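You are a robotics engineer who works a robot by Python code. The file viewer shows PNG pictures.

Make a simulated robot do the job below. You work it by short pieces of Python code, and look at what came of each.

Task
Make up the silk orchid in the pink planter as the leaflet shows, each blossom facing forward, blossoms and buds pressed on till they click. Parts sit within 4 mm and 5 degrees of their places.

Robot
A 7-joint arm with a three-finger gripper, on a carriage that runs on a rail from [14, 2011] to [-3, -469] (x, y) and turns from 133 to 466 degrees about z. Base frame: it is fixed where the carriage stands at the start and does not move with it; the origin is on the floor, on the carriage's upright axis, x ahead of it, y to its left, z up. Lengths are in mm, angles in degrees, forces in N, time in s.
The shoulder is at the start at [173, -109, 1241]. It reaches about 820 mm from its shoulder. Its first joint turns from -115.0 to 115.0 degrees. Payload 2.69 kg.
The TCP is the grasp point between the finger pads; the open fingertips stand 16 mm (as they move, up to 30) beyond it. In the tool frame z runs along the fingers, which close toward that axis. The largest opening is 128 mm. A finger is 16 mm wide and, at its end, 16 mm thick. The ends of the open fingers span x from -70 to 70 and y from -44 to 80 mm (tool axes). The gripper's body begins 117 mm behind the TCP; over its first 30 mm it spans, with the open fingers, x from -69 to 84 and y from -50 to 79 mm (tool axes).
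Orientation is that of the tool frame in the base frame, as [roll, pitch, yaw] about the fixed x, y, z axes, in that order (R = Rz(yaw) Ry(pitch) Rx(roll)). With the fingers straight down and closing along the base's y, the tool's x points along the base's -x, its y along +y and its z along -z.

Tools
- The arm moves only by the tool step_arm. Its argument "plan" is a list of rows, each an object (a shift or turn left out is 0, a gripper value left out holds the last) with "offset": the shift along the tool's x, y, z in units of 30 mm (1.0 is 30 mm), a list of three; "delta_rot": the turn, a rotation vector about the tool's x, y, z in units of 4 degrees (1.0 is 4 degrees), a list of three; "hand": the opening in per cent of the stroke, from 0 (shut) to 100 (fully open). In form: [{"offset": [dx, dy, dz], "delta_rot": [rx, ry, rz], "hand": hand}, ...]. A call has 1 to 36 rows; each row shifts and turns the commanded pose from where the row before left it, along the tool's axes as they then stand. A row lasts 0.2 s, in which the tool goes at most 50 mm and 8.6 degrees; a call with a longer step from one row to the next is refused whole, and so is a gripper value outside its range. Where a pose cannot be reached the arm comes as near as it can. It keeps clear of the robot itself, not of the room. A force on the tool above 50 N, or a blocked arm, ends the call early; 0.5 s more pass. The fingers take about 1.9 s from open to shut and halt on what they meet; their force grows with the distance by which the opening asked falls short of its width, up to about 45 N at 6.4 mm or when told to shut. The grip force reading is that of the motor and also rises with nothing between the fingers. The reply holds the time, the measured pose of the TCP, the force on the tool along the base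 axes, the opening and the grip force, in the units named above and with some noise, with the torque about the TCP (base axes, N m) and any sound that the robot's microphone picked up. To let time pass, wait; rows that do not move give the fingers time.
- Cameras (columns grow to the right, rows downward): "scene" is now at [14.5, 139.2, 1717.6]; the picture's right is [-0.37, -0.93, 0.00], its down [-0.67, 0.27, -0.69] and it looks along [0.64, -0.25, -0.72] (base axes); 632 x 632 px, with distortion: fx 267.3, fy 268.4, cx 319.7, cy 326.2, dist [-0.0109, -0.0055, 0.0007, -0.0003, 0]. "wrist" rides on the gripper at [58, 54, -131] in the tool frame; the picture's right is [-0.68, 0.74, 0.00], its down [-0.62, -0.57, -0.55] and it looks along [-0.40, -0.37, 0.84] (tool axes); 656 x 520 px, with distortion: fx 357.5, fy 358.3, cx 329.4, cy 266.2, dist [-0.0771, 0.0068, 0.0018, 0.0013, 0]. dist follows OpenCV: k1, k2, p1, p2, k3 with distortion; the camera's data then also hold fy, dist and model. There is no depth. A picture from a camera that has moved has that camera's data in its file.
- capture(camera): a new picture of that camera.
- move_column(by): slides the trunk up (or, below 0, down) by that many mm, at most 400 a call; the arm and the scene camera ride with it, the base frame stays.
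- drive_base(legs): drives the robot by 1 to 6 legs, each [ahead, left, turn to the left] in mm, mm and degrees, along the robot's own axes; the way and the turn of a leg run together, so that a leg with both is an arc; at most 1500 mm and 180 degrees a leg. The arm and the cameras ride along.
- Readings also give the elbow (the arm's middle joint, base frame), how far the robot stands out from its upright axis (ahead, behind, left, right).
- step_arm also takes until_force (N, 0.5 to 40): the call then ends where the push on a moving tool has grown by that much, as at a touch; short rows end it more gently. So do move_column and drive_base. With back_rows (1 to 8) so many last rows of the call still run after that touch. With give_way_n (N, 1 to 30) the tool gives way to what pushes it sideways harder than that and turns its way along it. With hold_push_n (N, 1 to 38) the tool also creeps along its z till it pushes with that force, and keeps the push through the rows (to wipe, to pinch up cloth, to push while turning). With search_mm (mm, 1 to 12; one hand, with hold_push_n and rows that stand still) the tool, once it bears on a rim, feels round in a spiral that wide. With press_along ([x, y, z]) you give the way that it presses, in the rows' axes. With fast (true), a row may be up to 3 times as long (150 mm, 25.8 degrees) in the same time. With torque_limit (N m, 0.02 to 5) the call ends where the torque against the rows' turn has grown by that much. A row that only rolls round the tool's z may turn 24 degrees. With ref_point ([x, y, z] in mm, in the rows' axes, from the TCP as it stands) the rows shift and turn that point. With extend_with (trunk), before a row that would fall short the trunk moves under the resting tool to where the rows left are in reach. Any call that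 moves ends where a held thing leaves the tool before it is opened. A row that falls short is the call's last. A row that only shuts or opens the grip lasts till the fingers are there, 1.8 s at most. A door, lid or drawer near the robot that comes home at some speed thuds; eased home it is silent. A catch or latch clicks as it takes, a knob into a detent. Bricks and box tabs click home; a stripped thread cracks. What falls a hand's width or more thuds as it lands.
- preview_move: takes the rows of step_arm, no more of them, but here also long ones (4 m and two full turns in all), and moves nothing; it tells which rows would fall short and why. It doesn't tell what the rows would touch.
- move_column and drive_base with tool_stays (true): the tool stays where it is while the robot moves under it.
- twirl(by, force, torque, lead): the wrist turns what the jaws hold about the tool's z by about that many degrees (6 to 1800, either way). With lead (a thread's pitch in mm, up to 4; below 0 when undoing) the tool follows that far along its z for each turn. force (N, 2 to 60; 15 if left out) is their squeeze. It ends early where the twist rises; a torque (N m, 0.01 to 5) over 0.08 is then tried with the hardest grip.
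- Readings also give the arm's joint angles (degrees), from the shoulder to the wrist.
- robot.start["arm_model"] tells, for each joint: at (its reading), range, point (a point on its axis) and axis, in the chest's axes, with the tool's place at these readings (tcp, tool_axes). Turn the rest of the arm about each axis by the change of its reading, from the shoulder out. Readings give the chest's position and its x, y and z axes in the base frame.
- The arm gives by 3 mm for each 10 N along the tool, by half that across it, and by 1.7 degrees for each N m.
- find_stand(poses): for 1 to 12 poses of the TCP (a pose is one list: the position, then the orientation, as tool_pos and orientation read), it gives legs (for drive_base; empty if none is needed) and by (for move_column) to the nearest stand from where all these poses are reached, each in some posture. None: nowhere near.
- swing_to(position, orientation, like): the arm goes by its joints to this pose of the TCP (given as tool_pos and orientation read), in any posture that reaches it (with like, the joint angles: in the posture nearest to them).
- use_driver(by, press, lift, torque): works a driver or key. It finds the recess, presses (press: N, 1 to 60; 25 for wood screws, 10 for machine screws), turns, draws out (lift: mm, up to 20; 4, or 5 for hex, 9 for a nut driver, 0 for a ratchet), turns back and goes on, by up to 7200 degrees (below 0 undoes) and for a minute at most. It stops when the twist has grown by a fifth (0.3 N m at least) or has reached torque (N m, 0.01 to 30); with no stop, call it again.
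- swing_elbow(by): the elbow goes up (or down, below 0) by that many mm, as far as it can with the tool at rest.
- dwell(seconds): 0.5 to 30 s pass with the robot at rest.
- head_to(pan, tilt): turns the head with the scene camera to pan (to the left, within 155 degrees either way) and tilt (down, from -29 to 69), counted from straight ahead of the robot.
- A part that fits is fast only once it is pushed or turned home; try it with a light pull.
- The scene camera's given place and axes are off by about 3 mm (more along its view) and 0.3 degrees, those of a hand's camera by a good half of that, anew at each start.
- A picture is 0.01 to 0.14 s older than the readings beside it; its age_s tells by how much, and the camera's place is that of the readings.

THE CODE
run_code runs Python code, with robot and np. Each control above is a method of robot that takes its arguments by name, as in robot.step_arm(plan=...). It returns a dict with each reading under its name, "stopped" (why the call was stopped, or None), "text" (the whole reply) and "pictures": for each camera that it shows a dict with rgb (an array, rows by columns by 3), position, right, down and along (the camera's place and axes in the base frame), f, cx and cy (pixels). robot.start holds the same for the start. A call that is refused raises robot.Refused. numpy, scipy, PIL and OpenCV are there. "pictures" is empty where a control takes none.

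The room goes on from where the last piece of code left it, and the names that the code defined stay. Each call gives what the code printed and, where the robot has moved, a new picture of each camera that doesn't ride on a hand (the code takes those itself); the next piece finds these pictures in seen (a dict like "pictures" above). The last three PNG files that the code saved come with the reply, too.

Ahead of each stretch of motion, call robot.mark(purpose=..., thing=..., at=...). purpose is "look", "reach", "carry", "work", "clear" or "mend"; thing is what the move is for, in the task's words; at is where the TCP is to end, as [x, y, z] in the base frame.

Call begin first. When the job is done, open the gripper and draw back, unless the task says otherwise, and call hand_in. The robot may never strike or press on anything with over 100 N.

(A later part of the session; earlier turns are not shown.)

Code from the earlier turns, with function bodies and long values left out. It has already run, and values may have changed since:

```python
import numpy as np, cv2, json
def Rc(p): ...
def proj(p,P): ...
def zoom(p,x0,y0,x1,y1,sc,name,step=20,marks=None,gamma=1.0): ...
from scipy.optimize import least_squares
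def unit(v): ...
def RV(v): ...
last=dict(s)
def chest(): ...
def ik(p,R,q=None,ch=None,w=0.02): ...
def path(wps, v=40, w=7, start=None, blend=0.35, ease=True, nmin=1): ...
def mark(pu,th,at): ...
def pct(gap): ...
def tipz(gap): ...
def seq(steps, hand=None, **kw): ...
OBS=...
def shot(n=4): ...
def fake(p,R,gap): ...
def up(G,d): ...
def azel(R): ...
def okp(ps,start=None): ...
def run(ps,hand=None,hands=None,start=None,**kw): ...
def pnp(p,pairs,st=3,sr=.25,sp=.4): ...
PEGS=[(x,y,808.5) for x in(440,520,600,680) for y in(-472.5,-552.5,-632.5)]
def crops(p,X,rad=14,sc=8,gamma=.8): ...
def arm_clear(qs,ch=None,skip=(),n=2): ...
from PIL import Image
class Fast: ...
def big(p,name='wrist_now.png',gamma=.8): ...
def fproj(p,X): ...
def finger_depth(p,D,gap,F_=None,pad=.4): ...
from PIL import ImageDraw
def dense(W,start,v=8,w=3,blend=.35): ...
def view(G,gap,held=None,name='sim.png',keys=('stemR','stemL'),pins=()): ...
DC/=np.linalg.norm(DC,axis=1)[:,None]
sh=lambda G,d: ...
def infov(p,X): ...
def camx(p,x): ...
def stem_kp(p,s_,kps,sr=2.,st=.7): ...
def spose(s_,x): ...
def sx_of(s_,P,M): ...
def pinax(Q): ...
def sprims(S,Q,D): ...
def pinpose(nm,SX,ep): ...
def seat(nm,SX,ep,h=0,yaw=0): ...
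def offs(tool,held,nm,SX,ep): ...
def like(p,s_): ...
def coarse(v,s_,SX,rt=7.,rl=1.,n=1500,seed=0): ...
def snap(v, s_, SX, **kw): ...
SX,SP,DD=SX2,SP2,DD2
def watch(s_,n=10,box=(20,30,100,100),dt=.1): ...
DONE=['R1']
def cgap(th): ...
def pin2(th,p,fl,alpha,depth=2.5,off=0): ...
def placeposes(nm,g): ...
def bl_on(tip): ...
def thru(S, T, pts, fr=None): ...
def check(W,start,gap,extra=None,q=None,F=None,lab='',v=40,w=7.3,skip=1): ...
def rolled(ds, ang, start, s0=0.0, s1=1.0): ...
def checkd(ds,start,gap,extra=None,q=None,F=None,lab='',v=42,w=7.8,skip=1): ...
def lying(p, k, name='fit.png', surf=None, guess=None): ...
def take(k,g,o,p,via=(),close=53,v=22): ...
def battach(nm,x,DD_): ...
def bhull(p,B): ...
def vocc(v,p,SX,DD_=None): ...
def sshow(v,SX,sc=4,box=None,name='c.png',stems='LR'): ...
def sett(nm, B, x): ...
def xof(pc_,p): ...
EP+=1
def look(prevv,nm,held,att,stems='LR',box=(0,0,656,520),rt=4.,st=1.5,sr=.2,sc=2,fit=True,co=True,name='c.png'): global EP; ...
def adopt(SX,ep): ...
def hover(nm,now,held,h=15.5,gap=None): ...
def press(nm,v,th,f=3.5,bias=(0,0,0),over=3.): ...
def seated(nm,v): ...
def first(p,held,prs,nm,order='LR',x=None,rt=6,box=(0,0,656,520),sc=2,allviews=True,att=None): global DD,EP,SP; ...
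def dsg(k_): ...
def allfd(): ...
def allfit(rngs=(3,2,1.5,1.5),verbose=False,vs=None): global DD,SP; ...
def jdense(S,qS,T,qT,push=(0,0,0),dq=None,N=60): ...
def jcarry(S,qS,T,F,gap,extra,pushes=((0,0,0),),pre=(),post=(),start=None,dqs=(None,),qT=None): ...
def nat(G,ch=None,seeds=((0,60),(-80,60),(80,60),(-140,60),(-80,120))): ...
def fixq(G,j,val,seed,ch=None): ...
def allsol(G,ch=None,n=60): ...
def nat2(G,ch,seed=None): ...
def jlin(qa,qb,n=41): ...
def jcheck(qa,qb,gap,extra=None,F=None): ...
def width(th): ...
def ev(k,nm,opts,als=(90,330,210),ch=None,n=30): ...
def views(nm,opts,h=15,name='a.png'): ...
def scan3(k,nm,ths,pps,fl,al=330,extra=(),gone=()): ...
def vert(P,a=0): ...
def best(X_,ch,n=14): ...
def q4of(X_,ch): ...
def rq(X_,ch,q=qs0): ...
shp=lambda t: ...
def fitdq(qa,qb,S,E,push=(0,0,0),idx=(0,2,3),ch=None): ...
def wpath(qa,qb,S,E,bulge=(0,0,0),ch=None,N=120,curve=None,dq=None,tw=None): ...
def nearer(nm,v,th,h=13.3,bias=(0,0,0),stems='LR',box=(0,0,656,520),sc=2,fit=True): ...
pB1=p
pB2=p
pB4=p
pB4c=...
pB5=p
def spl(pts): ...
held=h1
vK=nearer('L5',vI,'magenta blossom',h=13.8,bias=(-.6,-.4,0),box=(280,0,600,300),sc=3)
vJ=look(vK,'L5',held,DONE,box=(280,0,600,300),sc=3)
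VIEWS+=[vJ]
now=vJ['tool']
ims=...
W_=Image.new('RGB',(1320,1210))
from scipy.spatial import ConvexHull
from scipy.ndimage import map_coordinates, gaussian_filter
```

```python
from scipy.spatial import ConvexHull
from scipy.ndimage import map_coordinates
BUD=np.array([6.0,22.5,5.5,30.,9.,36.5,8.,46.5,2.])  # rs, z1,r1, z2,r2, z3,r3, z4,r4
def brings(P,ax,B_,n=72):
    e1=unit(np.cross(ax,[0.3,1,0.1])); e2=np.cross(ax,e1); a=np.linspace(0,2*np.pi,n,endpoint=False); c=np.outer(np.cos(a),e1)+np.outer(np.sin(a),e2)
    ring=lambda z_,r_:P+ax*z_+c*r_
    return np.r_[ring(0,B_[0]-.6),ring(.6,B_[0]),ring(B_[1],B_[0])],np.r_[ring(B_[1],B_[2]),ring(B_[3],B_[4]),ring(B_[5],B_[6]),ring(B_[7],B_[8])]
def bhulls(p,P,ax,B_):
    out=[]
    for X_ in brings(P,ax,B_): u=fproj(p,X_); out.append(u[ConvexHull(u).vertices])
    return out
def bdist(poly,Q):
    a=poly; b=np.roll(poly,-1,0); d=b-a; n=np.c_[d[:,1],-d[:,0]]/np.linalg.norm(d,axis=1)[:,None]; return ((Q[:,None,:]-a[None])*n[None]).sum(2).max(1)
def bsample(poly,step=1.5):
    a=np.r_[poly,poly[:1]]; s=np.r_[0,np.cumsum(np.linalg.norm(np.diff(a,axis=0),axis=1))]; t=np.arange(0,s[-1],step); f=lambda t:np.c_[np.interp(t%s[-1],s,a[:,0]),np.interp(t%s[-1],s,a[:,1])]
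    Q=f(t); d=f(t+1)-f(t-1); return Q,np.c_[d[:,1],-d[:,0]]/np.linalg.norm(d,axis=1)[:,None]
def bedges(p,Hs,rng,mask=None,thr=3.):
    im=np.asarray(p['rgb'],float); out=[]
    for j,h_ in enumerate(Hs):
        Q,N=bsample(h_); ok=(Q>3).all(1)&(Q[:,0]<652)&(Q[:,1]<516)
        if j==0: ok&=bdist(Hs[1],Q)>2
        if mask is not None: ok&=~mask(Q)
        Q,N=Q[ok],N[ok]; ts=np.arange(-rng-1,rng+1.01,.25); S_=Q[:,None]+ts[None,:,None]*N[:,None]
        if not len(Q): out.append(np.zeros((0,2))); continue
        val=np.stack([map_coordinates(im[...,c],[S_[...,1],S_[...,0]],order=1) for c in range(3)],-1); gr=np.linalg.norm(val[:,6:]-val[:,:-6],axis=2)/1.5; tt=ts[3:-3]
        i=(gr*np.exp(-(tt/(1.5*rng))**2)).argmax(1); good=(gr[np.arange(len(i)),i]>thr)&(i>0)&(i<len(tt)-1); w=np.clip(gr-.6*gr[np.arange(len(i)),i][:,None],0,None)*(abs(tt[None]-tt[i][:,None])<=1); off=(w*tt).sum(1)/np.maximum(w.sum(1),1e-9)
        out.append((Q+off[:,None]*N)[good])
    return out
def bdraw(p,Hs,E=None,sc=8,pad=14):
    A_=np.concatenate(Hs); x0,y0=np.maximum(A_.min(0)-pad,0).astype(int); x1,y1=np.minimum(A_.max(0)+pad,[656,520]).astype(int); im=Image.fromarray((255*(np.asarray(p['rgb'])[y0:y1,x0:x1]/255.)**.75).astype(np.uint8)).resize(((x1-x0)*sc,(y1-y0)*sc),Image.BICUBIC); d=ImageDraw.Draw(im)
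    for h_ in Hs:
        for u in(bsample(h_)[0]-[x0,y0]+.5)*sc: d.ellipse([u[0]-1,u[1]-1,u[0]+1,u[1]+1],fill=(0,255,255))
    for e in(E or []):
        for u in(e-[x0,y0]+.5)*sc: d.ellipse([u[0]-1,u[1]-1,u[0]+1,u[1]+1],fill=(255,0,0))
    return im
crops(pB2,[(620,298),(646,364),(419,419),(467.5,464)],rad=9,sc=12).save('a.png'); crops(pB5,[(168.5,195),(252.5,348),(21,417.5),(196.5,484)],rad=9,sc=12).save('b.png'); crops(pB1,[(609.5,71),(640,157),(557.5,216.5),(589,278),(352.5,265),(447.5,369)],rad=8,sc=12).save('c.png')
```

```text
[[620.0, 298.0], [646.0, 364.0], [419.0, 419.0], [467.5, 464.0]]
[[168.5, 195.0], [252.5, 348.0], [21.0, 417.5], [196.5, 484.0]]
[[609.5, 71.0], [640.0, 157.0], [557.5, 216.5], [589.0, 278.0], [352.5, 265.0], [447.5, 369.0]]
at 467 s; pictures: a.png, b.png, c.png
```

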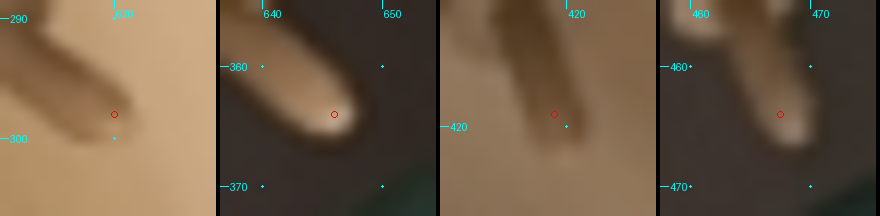

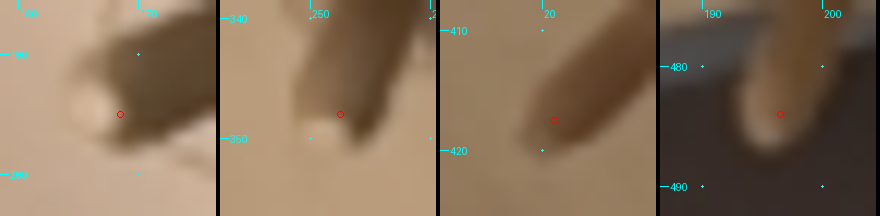

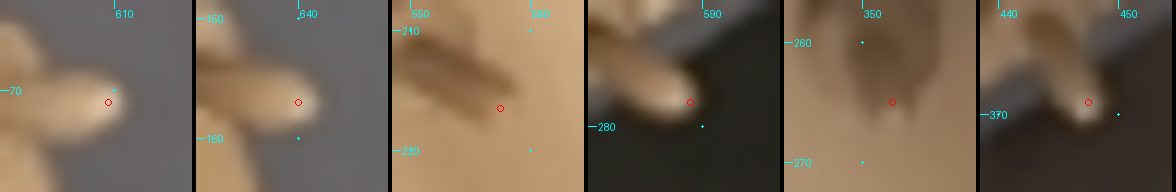

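```python
PG=lambda x,y:(x,y,808.5)
c1=pnp(pB1,[(PG(680,-472.5),(609.8,70.9)),(PG(680,-552.5),(640.6,157.2)),(PG(600,-552.5),(558.2,216.7)),(PG(600,-632.5),(588.8,278.2)),(PG(440,-472.5),(352.4,266.2)),(PG(440,-632.5),(447.4,369.9))],st=4,sr=.3)
c2=pnp(pB2,[(PG(600,-552.5),(620.8,299.6)),(PG(600,-632.5),(646.5,364.6)),(PG(440,-552.5),(419.8,421.5)),(PG(440,-632.5),(468.7,465.7))],st=4,sr=.3)
c5=pnp(pB5,[(PG(680,-472.5),(166.2,194.6)),(PG(680,-552.5),(251.2,350)),(PG(520,-552.5),(18.8,419.6)),(PG(600,-632.5),(195.2,486))],st=4,sr=.3)
Z_=np.array([0,0,1.]); BV=[(c1,(600,-472.5,797),None),(c2,(600,-472.5,797),lambda Q:(Q[:,1]<214)&(Q[:,0]>588)),(pB4c,(600,-472.5,797),None),(c5,(680,-632.5,797),lambda Q:Q[:,0]>326)]
x=np.r_[BUD,np.zeros(4*3)]
def unp(x): return x[:9],[np.array(b[1],float)+x[9+3*i:12+3*i] for i,b in enumerate(BV)]
for rng in(4,3,2,1.5,1.2):
    B_,Ps=unp(x); Es=[bedges(b[0],bhulls(b[0],P,Z_,B_),rng,b[2]) for b,P in zip(BV,Ps)]
    def f_(x):
        B_,Ps=unp(x); return np.concatenate([bdist(h_,e)/.3 for b,P,E in zip(BV,Ps,Es) for h_,e in zip(bhulls(b[0],P,Z_,B_),E)]+[x[9:]/np.tile([.4,.4,.25],4),(x[:9]-BUD)/2])
    r_=least_squares(f_,x,loss='soft_l1',diff_step=None,x_scale=1.); x=r_.x
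B_,Ps=unp(x); print(B_.round(2),[P.round(1).tolist() for P in Ps],np.sqrt(np.mean(r_.fun[:-21]**2))*.3); BUD=B_.copy()
ims=[bdraw(b[0],bhulls(b[0],P,Z_,B_),E,sc=7) for b,P,E in zip(BV,Ps,Es)]; W_=Image.new('RGB',(1400,1100))
for im,xy in zip(ims,[(0,0),(0,430),(600,0),(900,480)]): W_.paste(im,xy)
W_.save('a.png')
```

```text
pnp [-0.65 -1.54 -2.11 -0.01  0.14  0.39] res px [-0.3 -0.1  0.3  0.   0.1 -0.  -0.3  0.1  0.1  0.1  0.1 -0. ] sd [1.36 0.82 0.89]
pnp [-2.73 -0.99 -0.69  0.01  0.32  0.35] res px [-0.2 -0.2  0.2  0.1  0.2  0.4 -0.1 -0.2] sd [1.56 0.75 1.1 ]
pnp [-0.7   2.66 -2.11 -0.07 -0.08  0.45] res px [-0.  -0.1  0.  -0.   0.2  0.1 -0.2  0. ] sd [0.34 0.5  0.63]
[ 6.32 21.62  6.59 27.82  9.37 34.42  8.93 43.06  2.5 ] [[599.9, -472.7, 797.1], [599.9, -472.6, 797.1], [599.6, -472.3, 796.7], [680.1, -632.3, 797.1]] 0.2665123807587448
at 467 s; pictures: a.png
```

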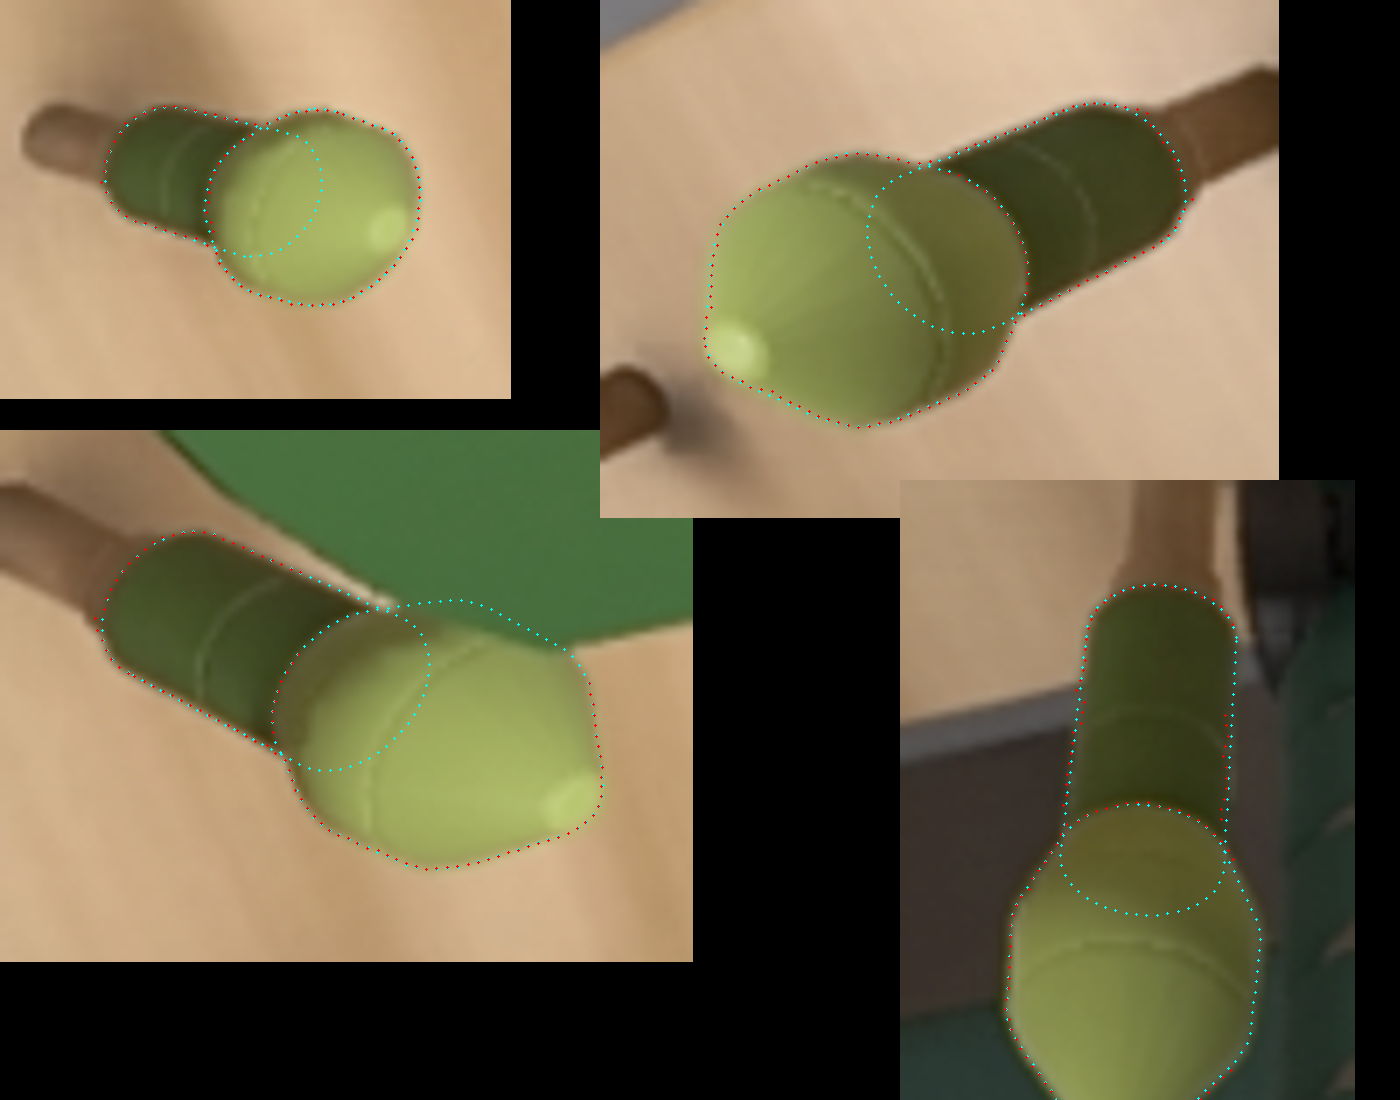

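```python
HB=47.; ch=chest(); Fa=Fast(list(OBS)); print(ch[0])
def tipG(nm,a,h=0):
    c,z=pinpose(nm,SX,EP); R=RV(np.degrees(np.cross([0,0,1.],z)))@vert((0,0,0),a)[1]; return c+z*(HB+h),R
ims=[]
for a in(0,45,90,135,180):
    row=[]
    for lab,X_,seed in[('b1',vert((600,-472.5,797+HB),a),(50,-60,75,70,-8,32)),('Lt',tipG('Lt',a,16),(10,-55,50,43,-35,109)),('b2',vert((680,-632.5,797+HB),a),(45,-25,85,39,-16,59)),('Rt',tipG('Rt',a,16),(40,-65,40,61,-30,97))]:
        bestq=min([ik(*X_,np.r_[seed,s7],ch,w=.002) for s7 in(-100,0,100)],key=lambda t:t[1]); F_=Fast([o_ for o_ in OBS if o_ not in('bud1','bud2')])
        row.append('%s q5 %.0f q7 %.0f e%.0f %s'%(lab,bestq[0][4],bestq[0][6],bestq[1],F_.why([X_,up(X_,-16 if 't' in lab else 40)],34,n=1)[0][:3]))
    print(a,' | '.join(row))
    if a<180:
        for nm_ in('Lt','Rt'): ims.append(view(tipG(nm_,a,16),19,keys=('stemR','stemL')+tuple(DONE),pins=[nm_]).resize((492,390)))
W_=Image.new('RGB',(492*4,780))
for i,im in enumerate(ims): W_.paste(im,(492*(i//2),390*(i%2)))
W_.save('a.png')
```

```text
[  -3.  -466.4 1283.3]
0 b1 q5 -10 q7 4 e0 (18.6, 'leafR', 'k1_90') | Lt q5 -48 q7 -10 e0 (18.2, 'stemL', 'tip210') | b2 q5 -17 q7 -28 e0 (19.0, 'pegs', 'tip90') | Rt q5 -31 q7 -5 e0 (18.3, 'stemR', 'tip90')
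45 b1 q5 -10 q7 -41 e0 (19.0, 'pegs', 'tip330') | Lt q5 -43 q7 -51 e0 (18.2, 'stemL', 'tip330') | b2 q5 -17 q7 -73 e0 (19.0, 'pegs', 'tip90') | Rt q5 -32 q7 -51 e0 (18.3, 'stemR', 'tip210')
90 b1 q5 -10 q7 -86 e0 (19.0, 'pegs', 'tip90') | Lt q5 -41 q7 -94 e0 (18.1, 'stemL', 'tip330') | b2 q5 -17 q7 -118 e0 (19.0, 'pegs', 'tip90') | Rt q5 -31 q7 -95 e0 (18.3, 'stemR', 'tip210')
135 b1 q5 -10 q7 -131 e0 (16.7, 'leafR', 'prox210') | Lt q5 -40 q7 -139 e0 (18.2, 'stemL', 'tip330') | b2 q5 -17 q7 -163 e0 (19.0, 'pegs', 'tip90') | Rt q5 -31 q7 -140 e0 (18.3, 'stemR', 'tip210')
180 b1 q5 -5 q7 172 e0 (19.0, 'pegs', 'tip90') | Lt q5 -46 q7 172 e0 (18.2, 'stemL', 'tip90') | b2 q5 -17 q7 152 e0 (19.0, 'pegs', 'tip90') | Rt q5 -35 q7 172 e0 (18.3, 'stemR', 'tip330')
at 467 s; pictures: a.png
```

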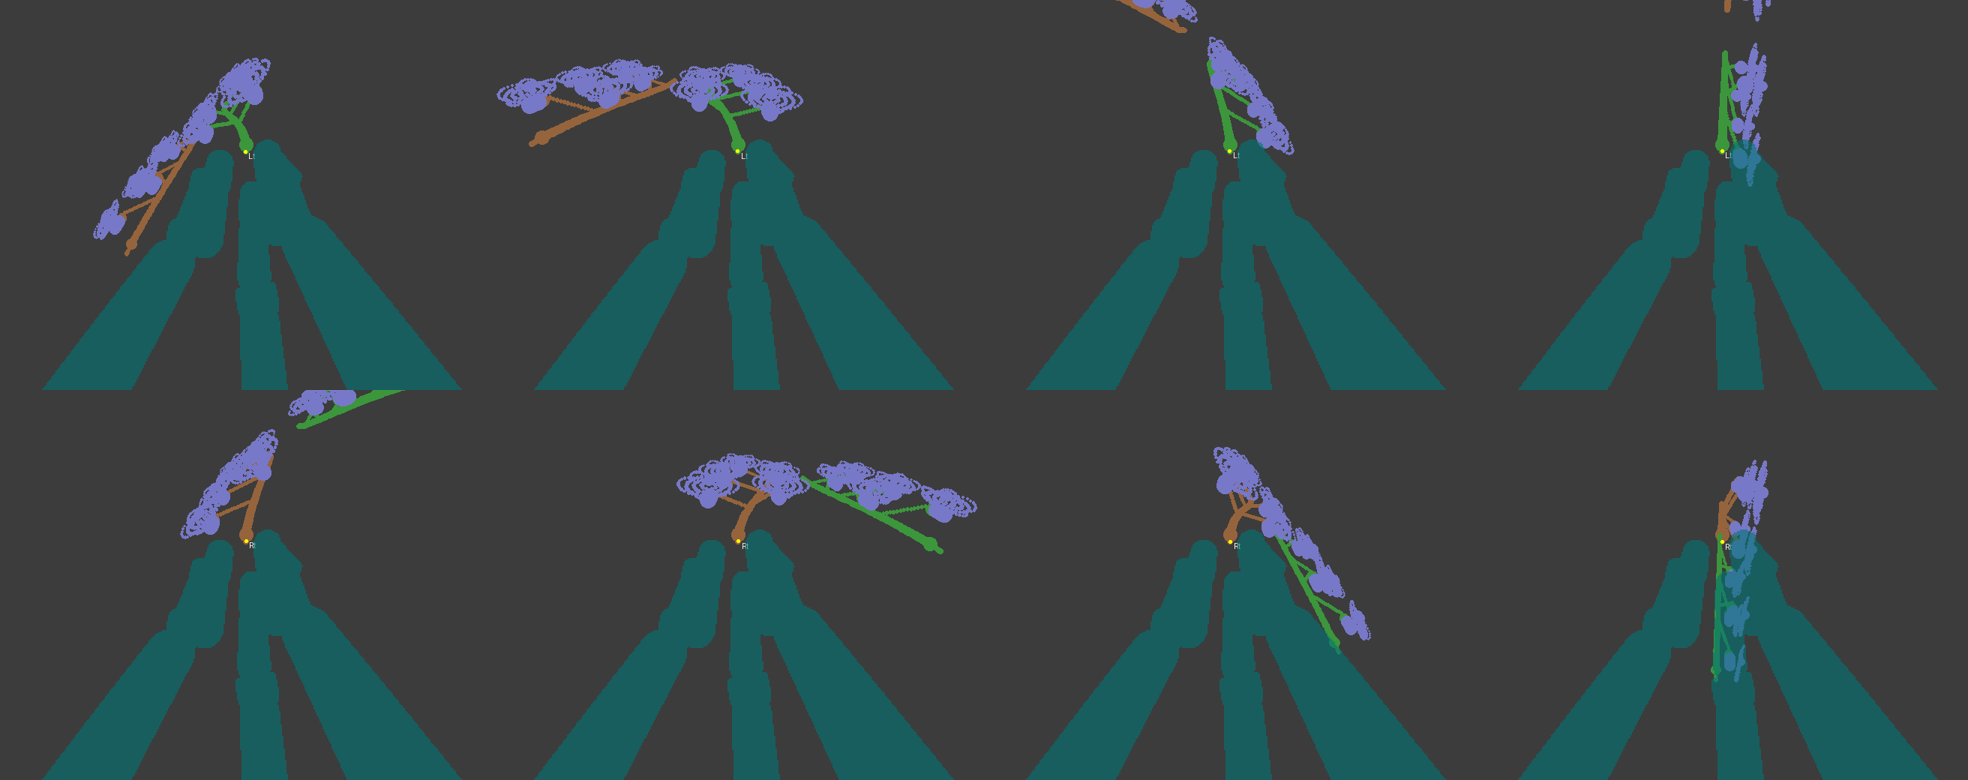

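```python
YA=70; G=vert((600,-472.5,797+HB),YA); T=up(G,40); T2=sh(G,(-25,-5,150))
zb=-now[1][:,2]; print(zb.round(2),'release',[(gp,Fast([a for a in OBS if a!='L5']).why([now],gp,n=2)) for gp in (60,66)])
for d in [zb*30,zb*28+[-4,3,0],zb*40]:
    B1=sh(now,d); print(np.round(d),Fa.why(dense([B1],now,v=3),66,n=3),[Fa.why(dense([sh(B1,e_)],B1,v=4),66,n=1) for e_ in ([-50,0,10],[-45,10,25])])
B1=sh(now,zb*32); B2=sh(B1,(-55,0,18))
W=[B1,B2]+thru(B2,T2,[(480,-280,1165),(510,-450,1080)],[.4,.85])+[T2,T]; ps,q1=check(W,now,66,skip=5); print(okp(ps,start=now)); print(Fa.why(dense([T],T2),34,n=3))
```

```text
[-0.48  0.3   0.82] release [(60, [(13.7, 'L4', 'tip90', 0), (20.1, 'stemL', 'tip90', 0)]), (66, [(13.1, 'L4', 'tip90', 0), (22.4, 'stemL', 'tip90', 0)])]
[-14.   9.  25.] [(2.7, 'L5', 'tip90', 0), (349.1, 'table', 'k1_210', 1)] [[(19.7, 'L5', 'tip210', 0)], [(19.9, 'L5', 'tip210', 0)]]
[-17.  12.  23.] [(2.6, 'L5', 'tip90', 0), (348.9, 'table', 'k1_210', 1)] [[(23.0, 'L5', 'tip90', 0)], [(23.1, 'L5', 'tip210', 0)]]
[-19.  12.  33.] [(2.7, 'L5', 'tip90', 0), (349.3, 'table', 'k1_210', 1)] [[(27.7, 'L5', 'tip210', 0)], [(27.8, 'L5', 'tip210', 0)]]
 21 rows; clear [(92.0, 'table', 'tip90', 79)] of 85 
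   q end [ 41. -53.  71.  78.  -9.  36. -67.   0.] err 0.0 |q5|,|q7| max [ 61. 109.] q6 36.0 88.0 arm [(46.0, 'R5', 'j6', 10), (63.8, 'stemR', 'j6', 10)]
(True, 'every row is in reach')
[(19.6, 'bud1', 'tip210', 15), (94.8, 'table', 'tip330', 14)]
at 467 s; pictures: scene
```

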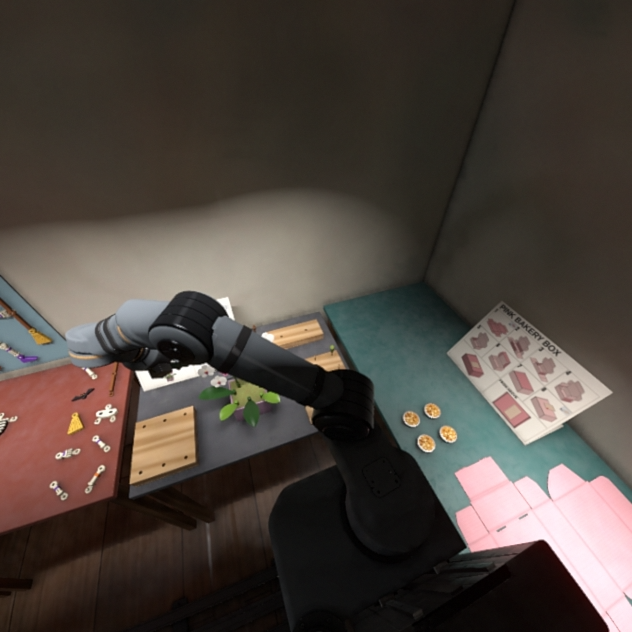

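```python
print([arm_clear([fixq(G,1,v_,q1)[:7]],n=1) for v_ in(-20,-53,-85)])
ps=path([B1],start=now,v=17,ease=False)+path(W[1:],start=B1,v=40,w=7.3); ok=okp(ps,start=now); print(ok,len(ps)); n_=len(ps)
hands=[pct(66)]*6+[pct(g_) for g_ in np.linspace(62,36,8)]+[pct(36)]*(n_-14)
if ok[0]:
    mark('clear','magenta blossom',B1[0]); seq([{'g':66}])
    mark('reach','bud',G[0]); r=run(ps,start=now,hands=hands)
    p=shot(); big(p); print(proj(p,np.array(PEGS)).round(1).tolist())
```

```text
[[(46.0, 'R5', 'j6', 0)], [(46.0, 'R5', 'j6', 0)], [(45.5, 'R5', 'j6', 0)]]
(True, 'every row is in reach') 22
t 468.0 pos [581.3, -135.5, 1134.8] ori [171.0, -34.1, -16.2] F [0.5, 0.7, -0.9] T [0.0, 0.03, 0.01] gap 65.6 gf 0.1 
 q [-4.3, -54.6, 49.2, 69.7, -61.3, 80.2, -106.6] chest [-3.1, -466.3, 1283.4]  
  >> mean force: [0.08, -0.28, -0.27]
  >> joints allow a turn about the tool's z of: [310.0, -70.0]
t 472.9 pos [599.1, -472.3, 887.8] ori [-179.6, 0.1, -109.8] F [-0.7, 0.3, 0.2] T [-0.02, -0.02, -0.02] gap 35.9 gf 0.1 
 q [40.8, -52.1, 69.7, 79.7, -9.2, 34.9, -66.4] chest [-3.3, -466.2, 1283.2]  
  >> joints allow a turn about the tool's z of: [240.0, -100.0]
 cam-err [-0.65  1.3   4.47] [ 0.07 -0.43  0.17]
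[[492.9, -113.4], [334.6, -227.9], [141.3, -368.6], [397.2, 54.6], [255.1, -29.9], [95.4, -113.8], [326.2, 183.1], [202.1, 122.1], [65.0, 57.2], [275.4, 276.9], [167.7, 231.8], [50.3, 182.2]]
at 473 s; pictures: scene, wrist_now.png
```

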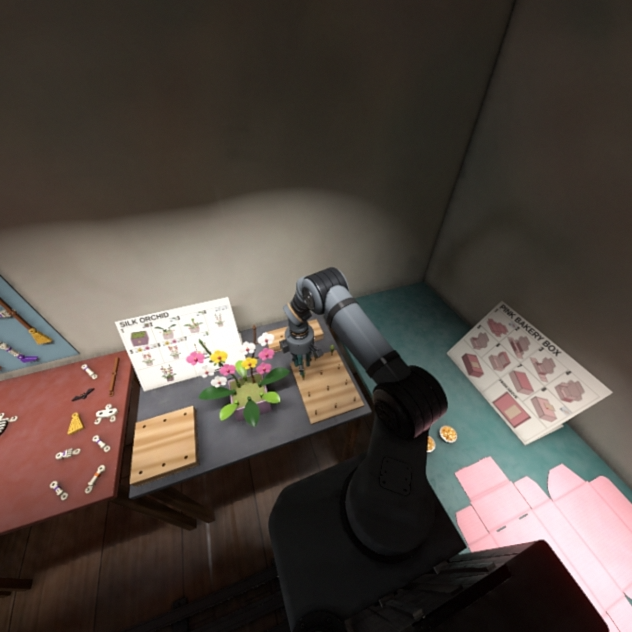

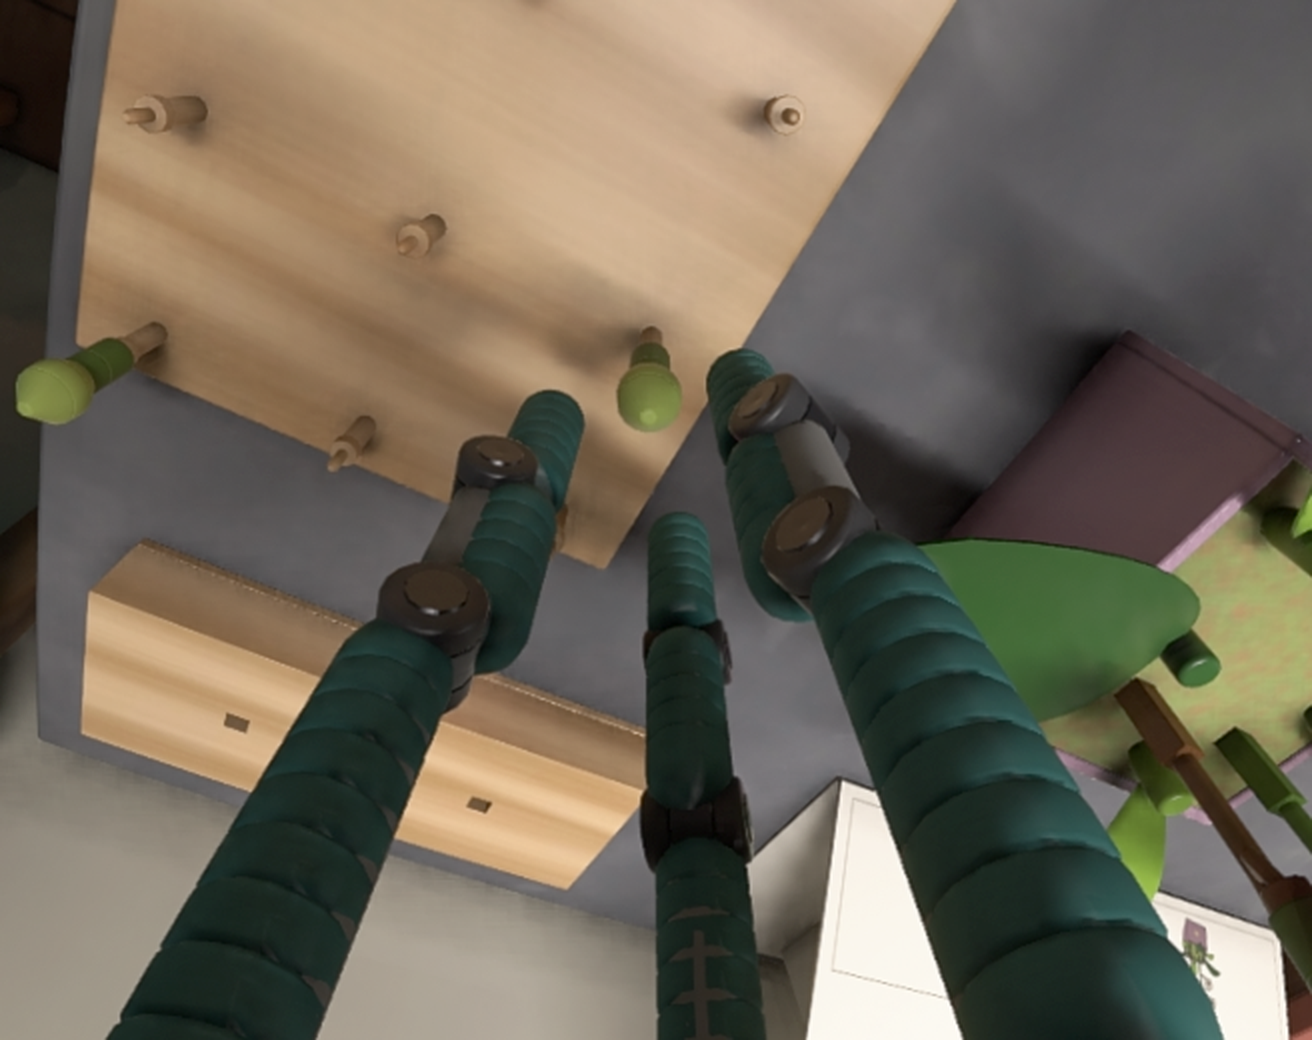

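```python
crops(p,[(395,57.5),(200.5,123),(63,58),(165.5,233)],rad=9,sc=13).save('a.png')
```

```text
[[395.0, 57.5], [200.5, 123.0], [63.0, 58.0], [165.5, 233.0]]
at 473 s; pictures: a.png
```

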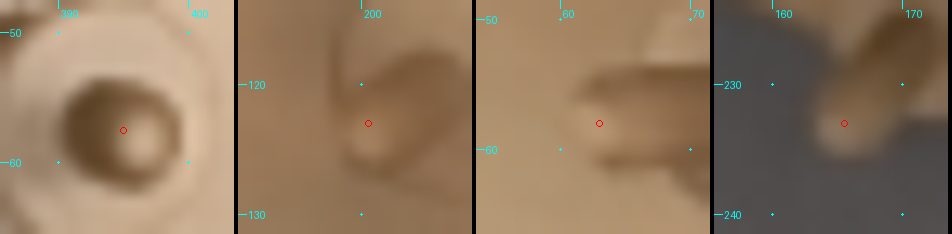

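```python
def fmask(p,gap,grow=2):
    f_=fake(*p['tool'],gap); m=np.isfinite(finger_depth(f_,DC@Rc(f_),gap)).reshape(260,328); m=cv2.resize(m.astype(np.uint8),(656,520),interpolation=cv2.INTER_NEAREST); m=cv2.dilate(m,np.ones((2*grow+1,)*2,np.uint8))>0
    return lambda Q:m[Q[:,1].round().astype(int).clip(0,519),Q[:,0].round().astype(int).clip(0,655)]
def budfit(p,P0,ax0,sig=(2,2,.5),sa=.5,mask=None,rngs=(4,3,2,1.5,1.2),name='fit.png',thr=3.):
    e1=unit(np.cross(ax0,[0,1.,0])); e2=np.cross(ax0,e1); x=np.zeros(5); un=lambda x:(P0+x[0]*e1+x[1]*e2+x[2]*ax0,unit(ax0+np.radians(x[3])*e1+np.radians(x[4])*e2))
    for rng in rngs:
        E=bedges(p,bhulls(p,*un(x),BUD),rng,mask,thr)
        r_=least_squares(lambda x:np.concatenate([bdist(h_,e)/.3 for h_,e in zip(bhulls(p,*un(x),BUD),E)]+[x[:3]/np.array(sig)*2,x[3:]/sa*2]),x,loss='soft_l1'); x=r_.x
    P,ax=un(x); print('bud: shift',(P-P0).round(2),'tilt',np.degrees(ax-ax0).round(1),'rms %.2f'%(np.sqrt(np.mean(r_.fun[:-5]**2))*.3),[len(e) for e in E],'sd',np.sqrt(np.diag(np.linalg.inv(r_.jac.T@r_.jac))).round(2))
    if name: bdraw(p,bhulls(p,P,ax,BUD),E,sc=9).save(name)
    return P,ax
pc=pnp(p,[(PG(520,-472.5),(396.6,58.4)),(PG(600,-552.5),(200.3,124.2)),(PG(600,-632.5),(62,58.2)),(PG(680,-552.5),(164.4,234.2))],st=4,sr=.3)
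Pb,axb=budfit(pc,np.array([600,-472.5,797.]),Z_); print(pc['tool'][0].round(2),np.round(azel(pc['tool'][1]),1))
```

```text
pnp [-0.81 -0.41 -1.86  0.02  0.17  0.46] res px [ 0.  -0.1 -0.3  0.2  0.  -0.1  0.3 -0. ] sd [0.99 0.98 0.62]
bud: shift [-0.02 -0.02  0.02] tilt [-0.2  0.  -0. ] rms 0.17 [22, 72] sd [0.09 0.07 0.22 0.14 0.12]
[ 597.86 -471.    886.42] [-159.8   89.7]
at 473 s; pictures: fit.png
```

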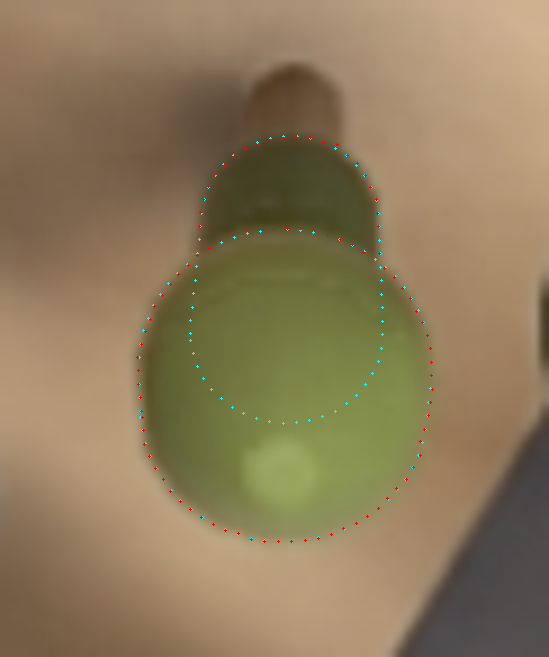

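```python
now=pc['tool']; x0=xof(pc,p); r=run(path([G],start=now,v=20,w=3),start=now)
p=shot(); pc=camx(p,x0); mk_=fmask(p,36); Pb,axb=budfit(pc,np.array([600,-472.5,797.]),Z_,sig=(3,3,1.),sa=.3,mask=mk_,rngs=(6,5,4,3,2,1.5,1.2)); big(p)
print('bud in tool',(pc['tool'][1].T@(Pb-pc['tool'][0])).round(2),'world',(Pb-pc['tool'][0]).round(2))
```

```text
t 474.3 pos [602.4, -472.6, 842.3] ori [-179.7, 0.1, -110.3] F [-0.6, 0.1, -0.5] T [0.02, -0.02, -0.02] gap 36.4 gf 0.1 
 q [38.4, -49.0, 77.7, 74.3, -8.4, 32.1, -65.8] chest [-3.3, -466.2, 1283.2]  
  >> joints allow a turn about the tool's z of: [240.0, -100.0]
 cam-err [ 2.22  0.36 -0.24] [ 0.05 -0.35 -0.23]
bud: shift [ 0.43 -0.72  0.47] tilt [-0.  0. -0.] rms 0.38 [34, 86] sd [0.12 0.07 0.29 0.11 0.09]
bud in tool [ 1.42 -0.04 44.24] world [ -0.31  -1.29 -44.24]
at 474 s; pictures: scene, fit.png, wrist_now.png
```

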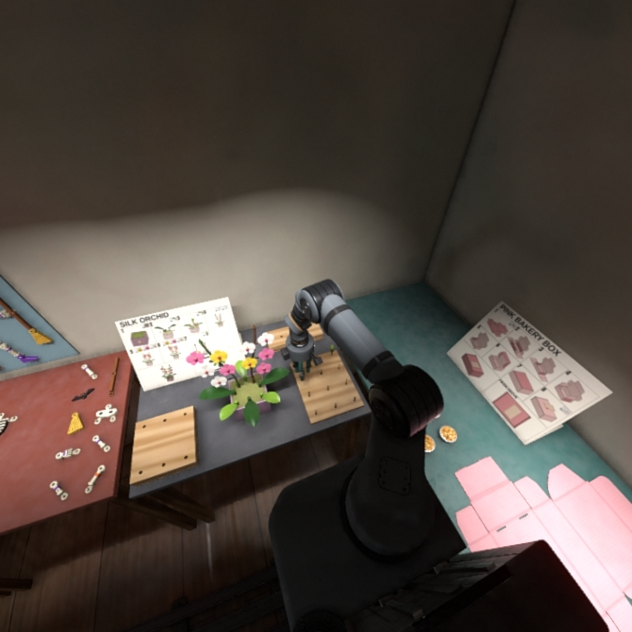

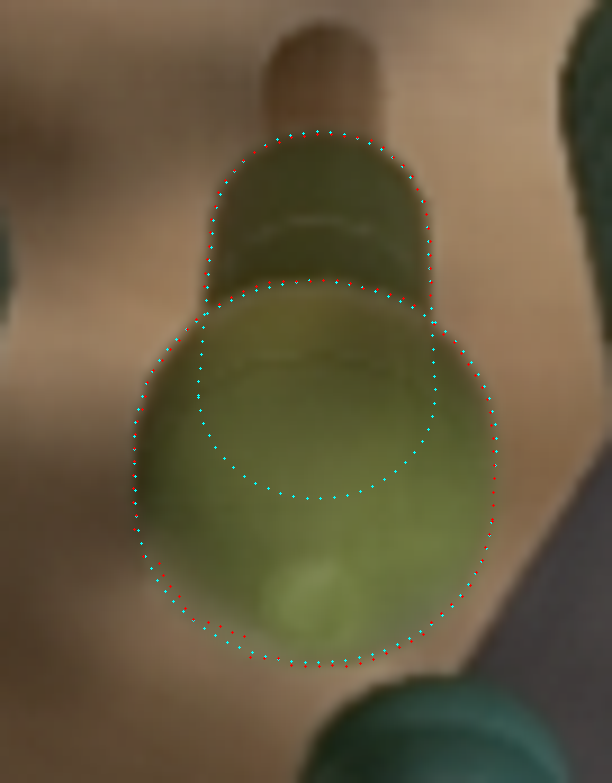

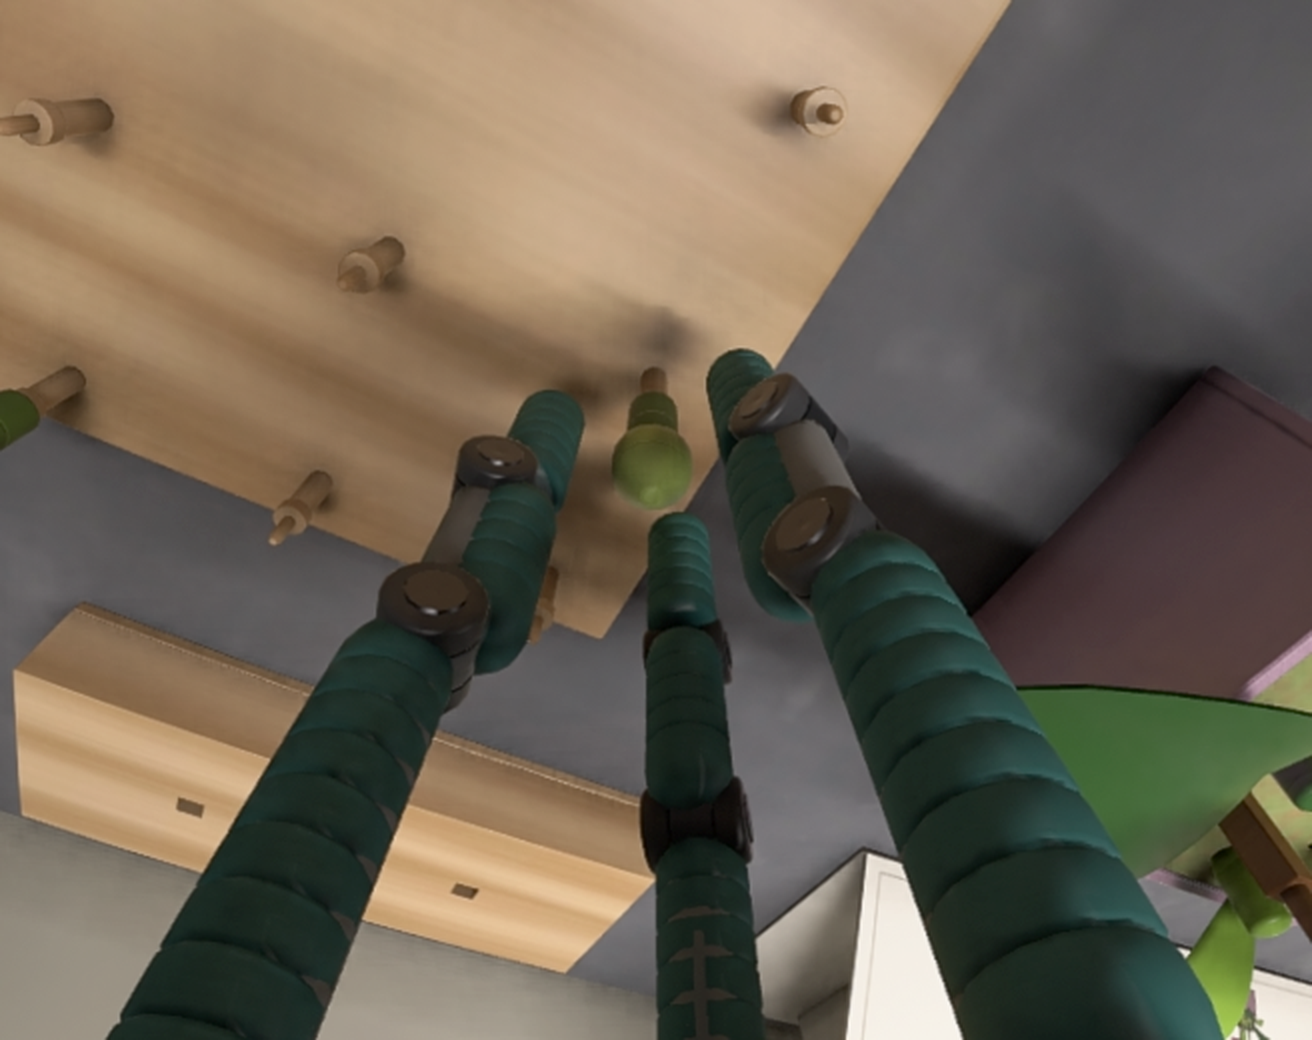

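```python
r=seq([{'d':(-.3,-1.2,.8),'g':30},{'g':14.5}])
p=shot(); big(p); gp=last['finger_gap']; pc=camx(p,x0); mk_=fmask(p,gp); Pb2,axb2=budfit(pc,Pb,Z_,sig=(2,2,.6),sa=1.,mask=mk_)
print('bud in tool',(pc['tool'][1].T@(Pb2-pc['tool'][0])).round(2))
```

```text
t 475.5 pos [603.4, -473.9, 844.7] ori [-179.7, 0.1, -110.3] F [0.7, 0.4, 0.4] T [0.02, 0.0, 0.0] gap 18.4 gf 20.8 
 q [38.5, -48.8, 77.5, 74.3, -8.5, 32.3, -66.1] chest [-3.1, -466.2, 1283.2]  
  >> joints allow a turn about the tool's z of: [240.0, -100.0]
bud: shift [ 0.71  1.06 -0.14] tilt [ 1.4 -0.7 -0. ] rms 0.48 [21, 21] sd [0.16 0.08 0.35 0.31 0.23]
bud in tool [-0.17  1.59 44.11]
at 476 s; pictures: scene, wrist_now.png, fit.png
```

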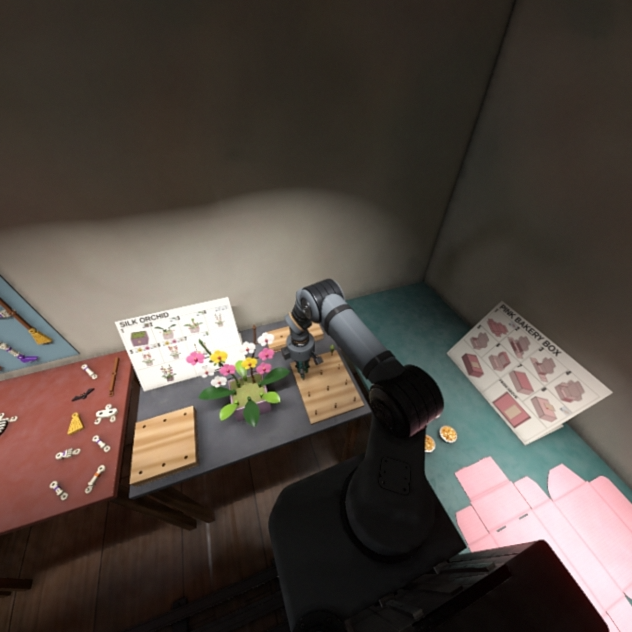

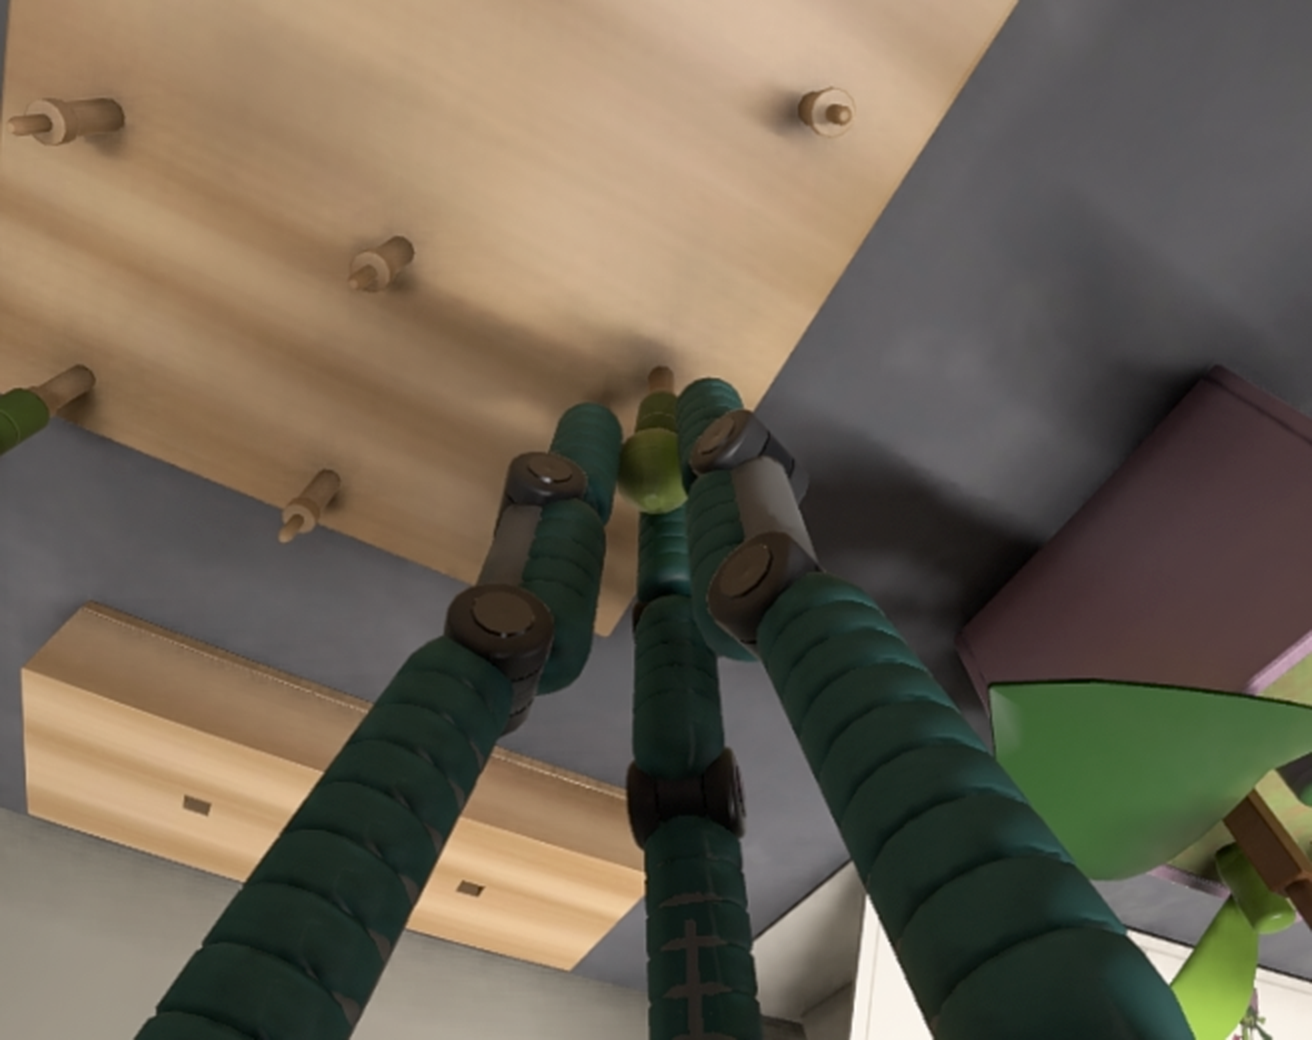

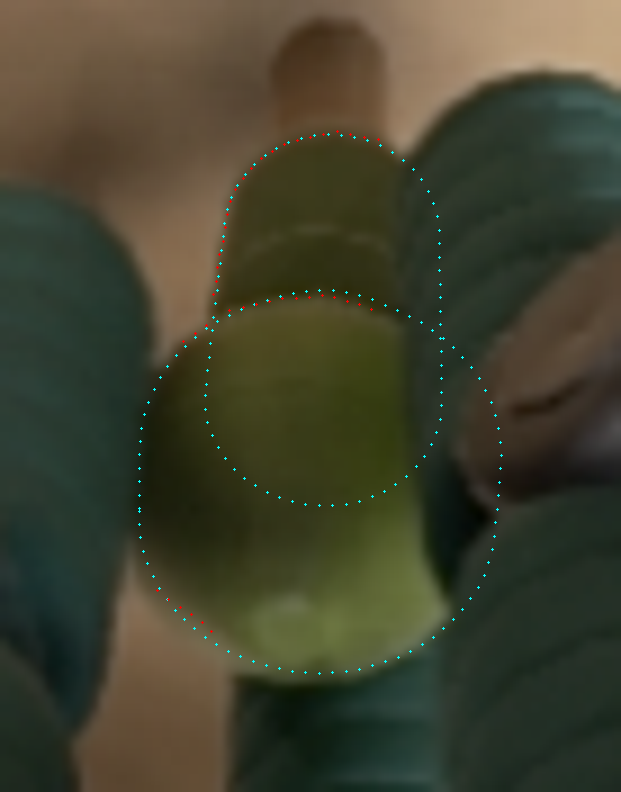

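```python
crops(p,[(421,57.5),(176,142),(5.5,64),(141,269)],rad=9,sc=13).save('a.png'); zoom(p,300,175,360,265,12,'b.png',gamma=.55)
```

```text
[[421.0, 57.5], [176.0, 142.0], [5.5, 64.0], [141.0, 269.0]]
at 476 s; pictures: a.png, b.png
```

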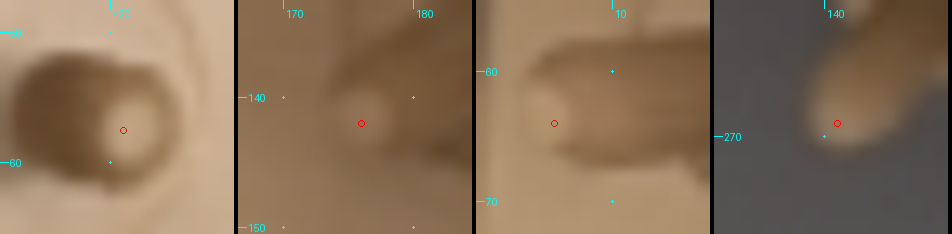

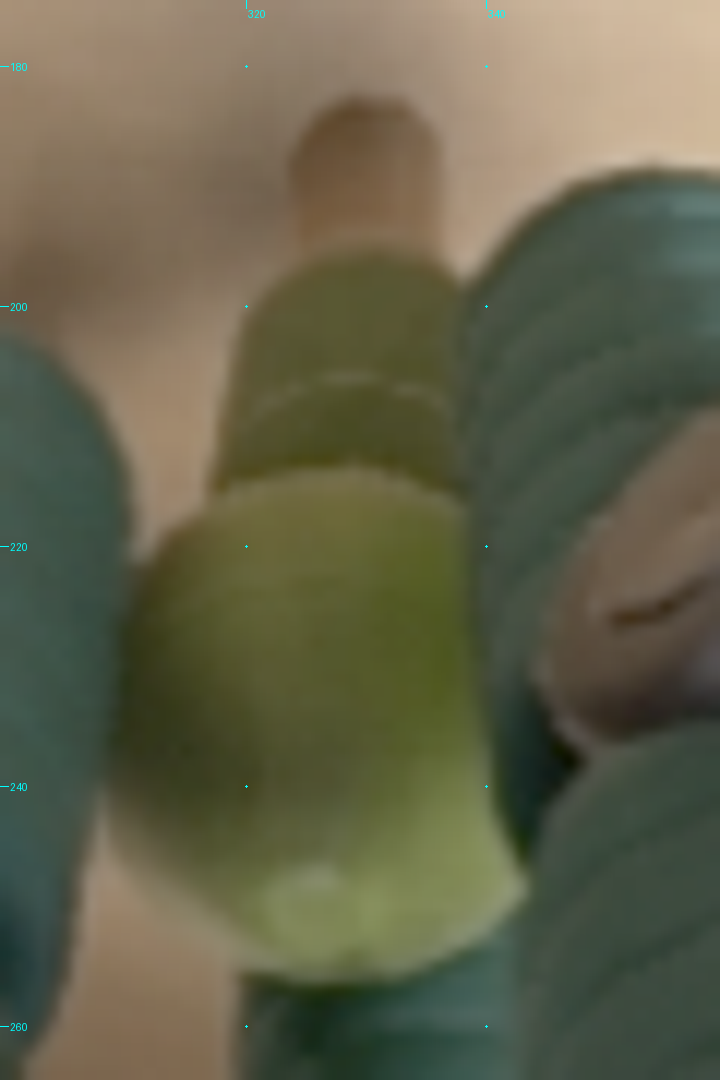

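```python
pc=pnp(p,[(PG(520,-472.5),(421.9,57.3)),(PG(600,-552.5),(175.8,141.4)),(PG(600,-632.5),(4.3,62.8)),(PG(680,-552.5),(140.3,269.4))],st=4,sr=.3)
bm=lambda Q:((Q[:,0]<313.5)&(Q[:,1]>218)&(Q[:,1]<243))|((Q[:,0]>336)&(Q[:,1]<244))|(Q[:,0]>341)
Pb2,axb2=budfit(pc,np.array([600,-472.5,797.]),Z_,sig=(.8,.8,.5),sa=5.,mask=bm,thr=1.5)
tl=pc['tool']; bh=(tl[1].T@(Pb2-tl[0]),tl[1].T@axb2); print('in tool',bh[0].round(2),bh[1].round(3),'bulb',(bh[0]+bh[1]*30).round(2)); pG=p; xG=xof(pc,p)
```

```text
pnp [-2.17  0.03 -1.89 -0.13  0.02  0.42] res px [-0.1 -0.   0.1 -0.  -0.1 -0.   0.1  0.1] sd [0.6  0.67 0.45]
bud: shift [0.11 0.31 0.43] tilt [ 2.7 -1.2 -0.1] rms 0.43 [22, 41] sd [0.15 0.08 0.39 0.26 0.17]
in tool [-0.14  1.75 44.06] [ 0.   -0.06 -1.  ] bulb [-0.06  0.04 14.11]
at 476 s; pictures: fit.png
```

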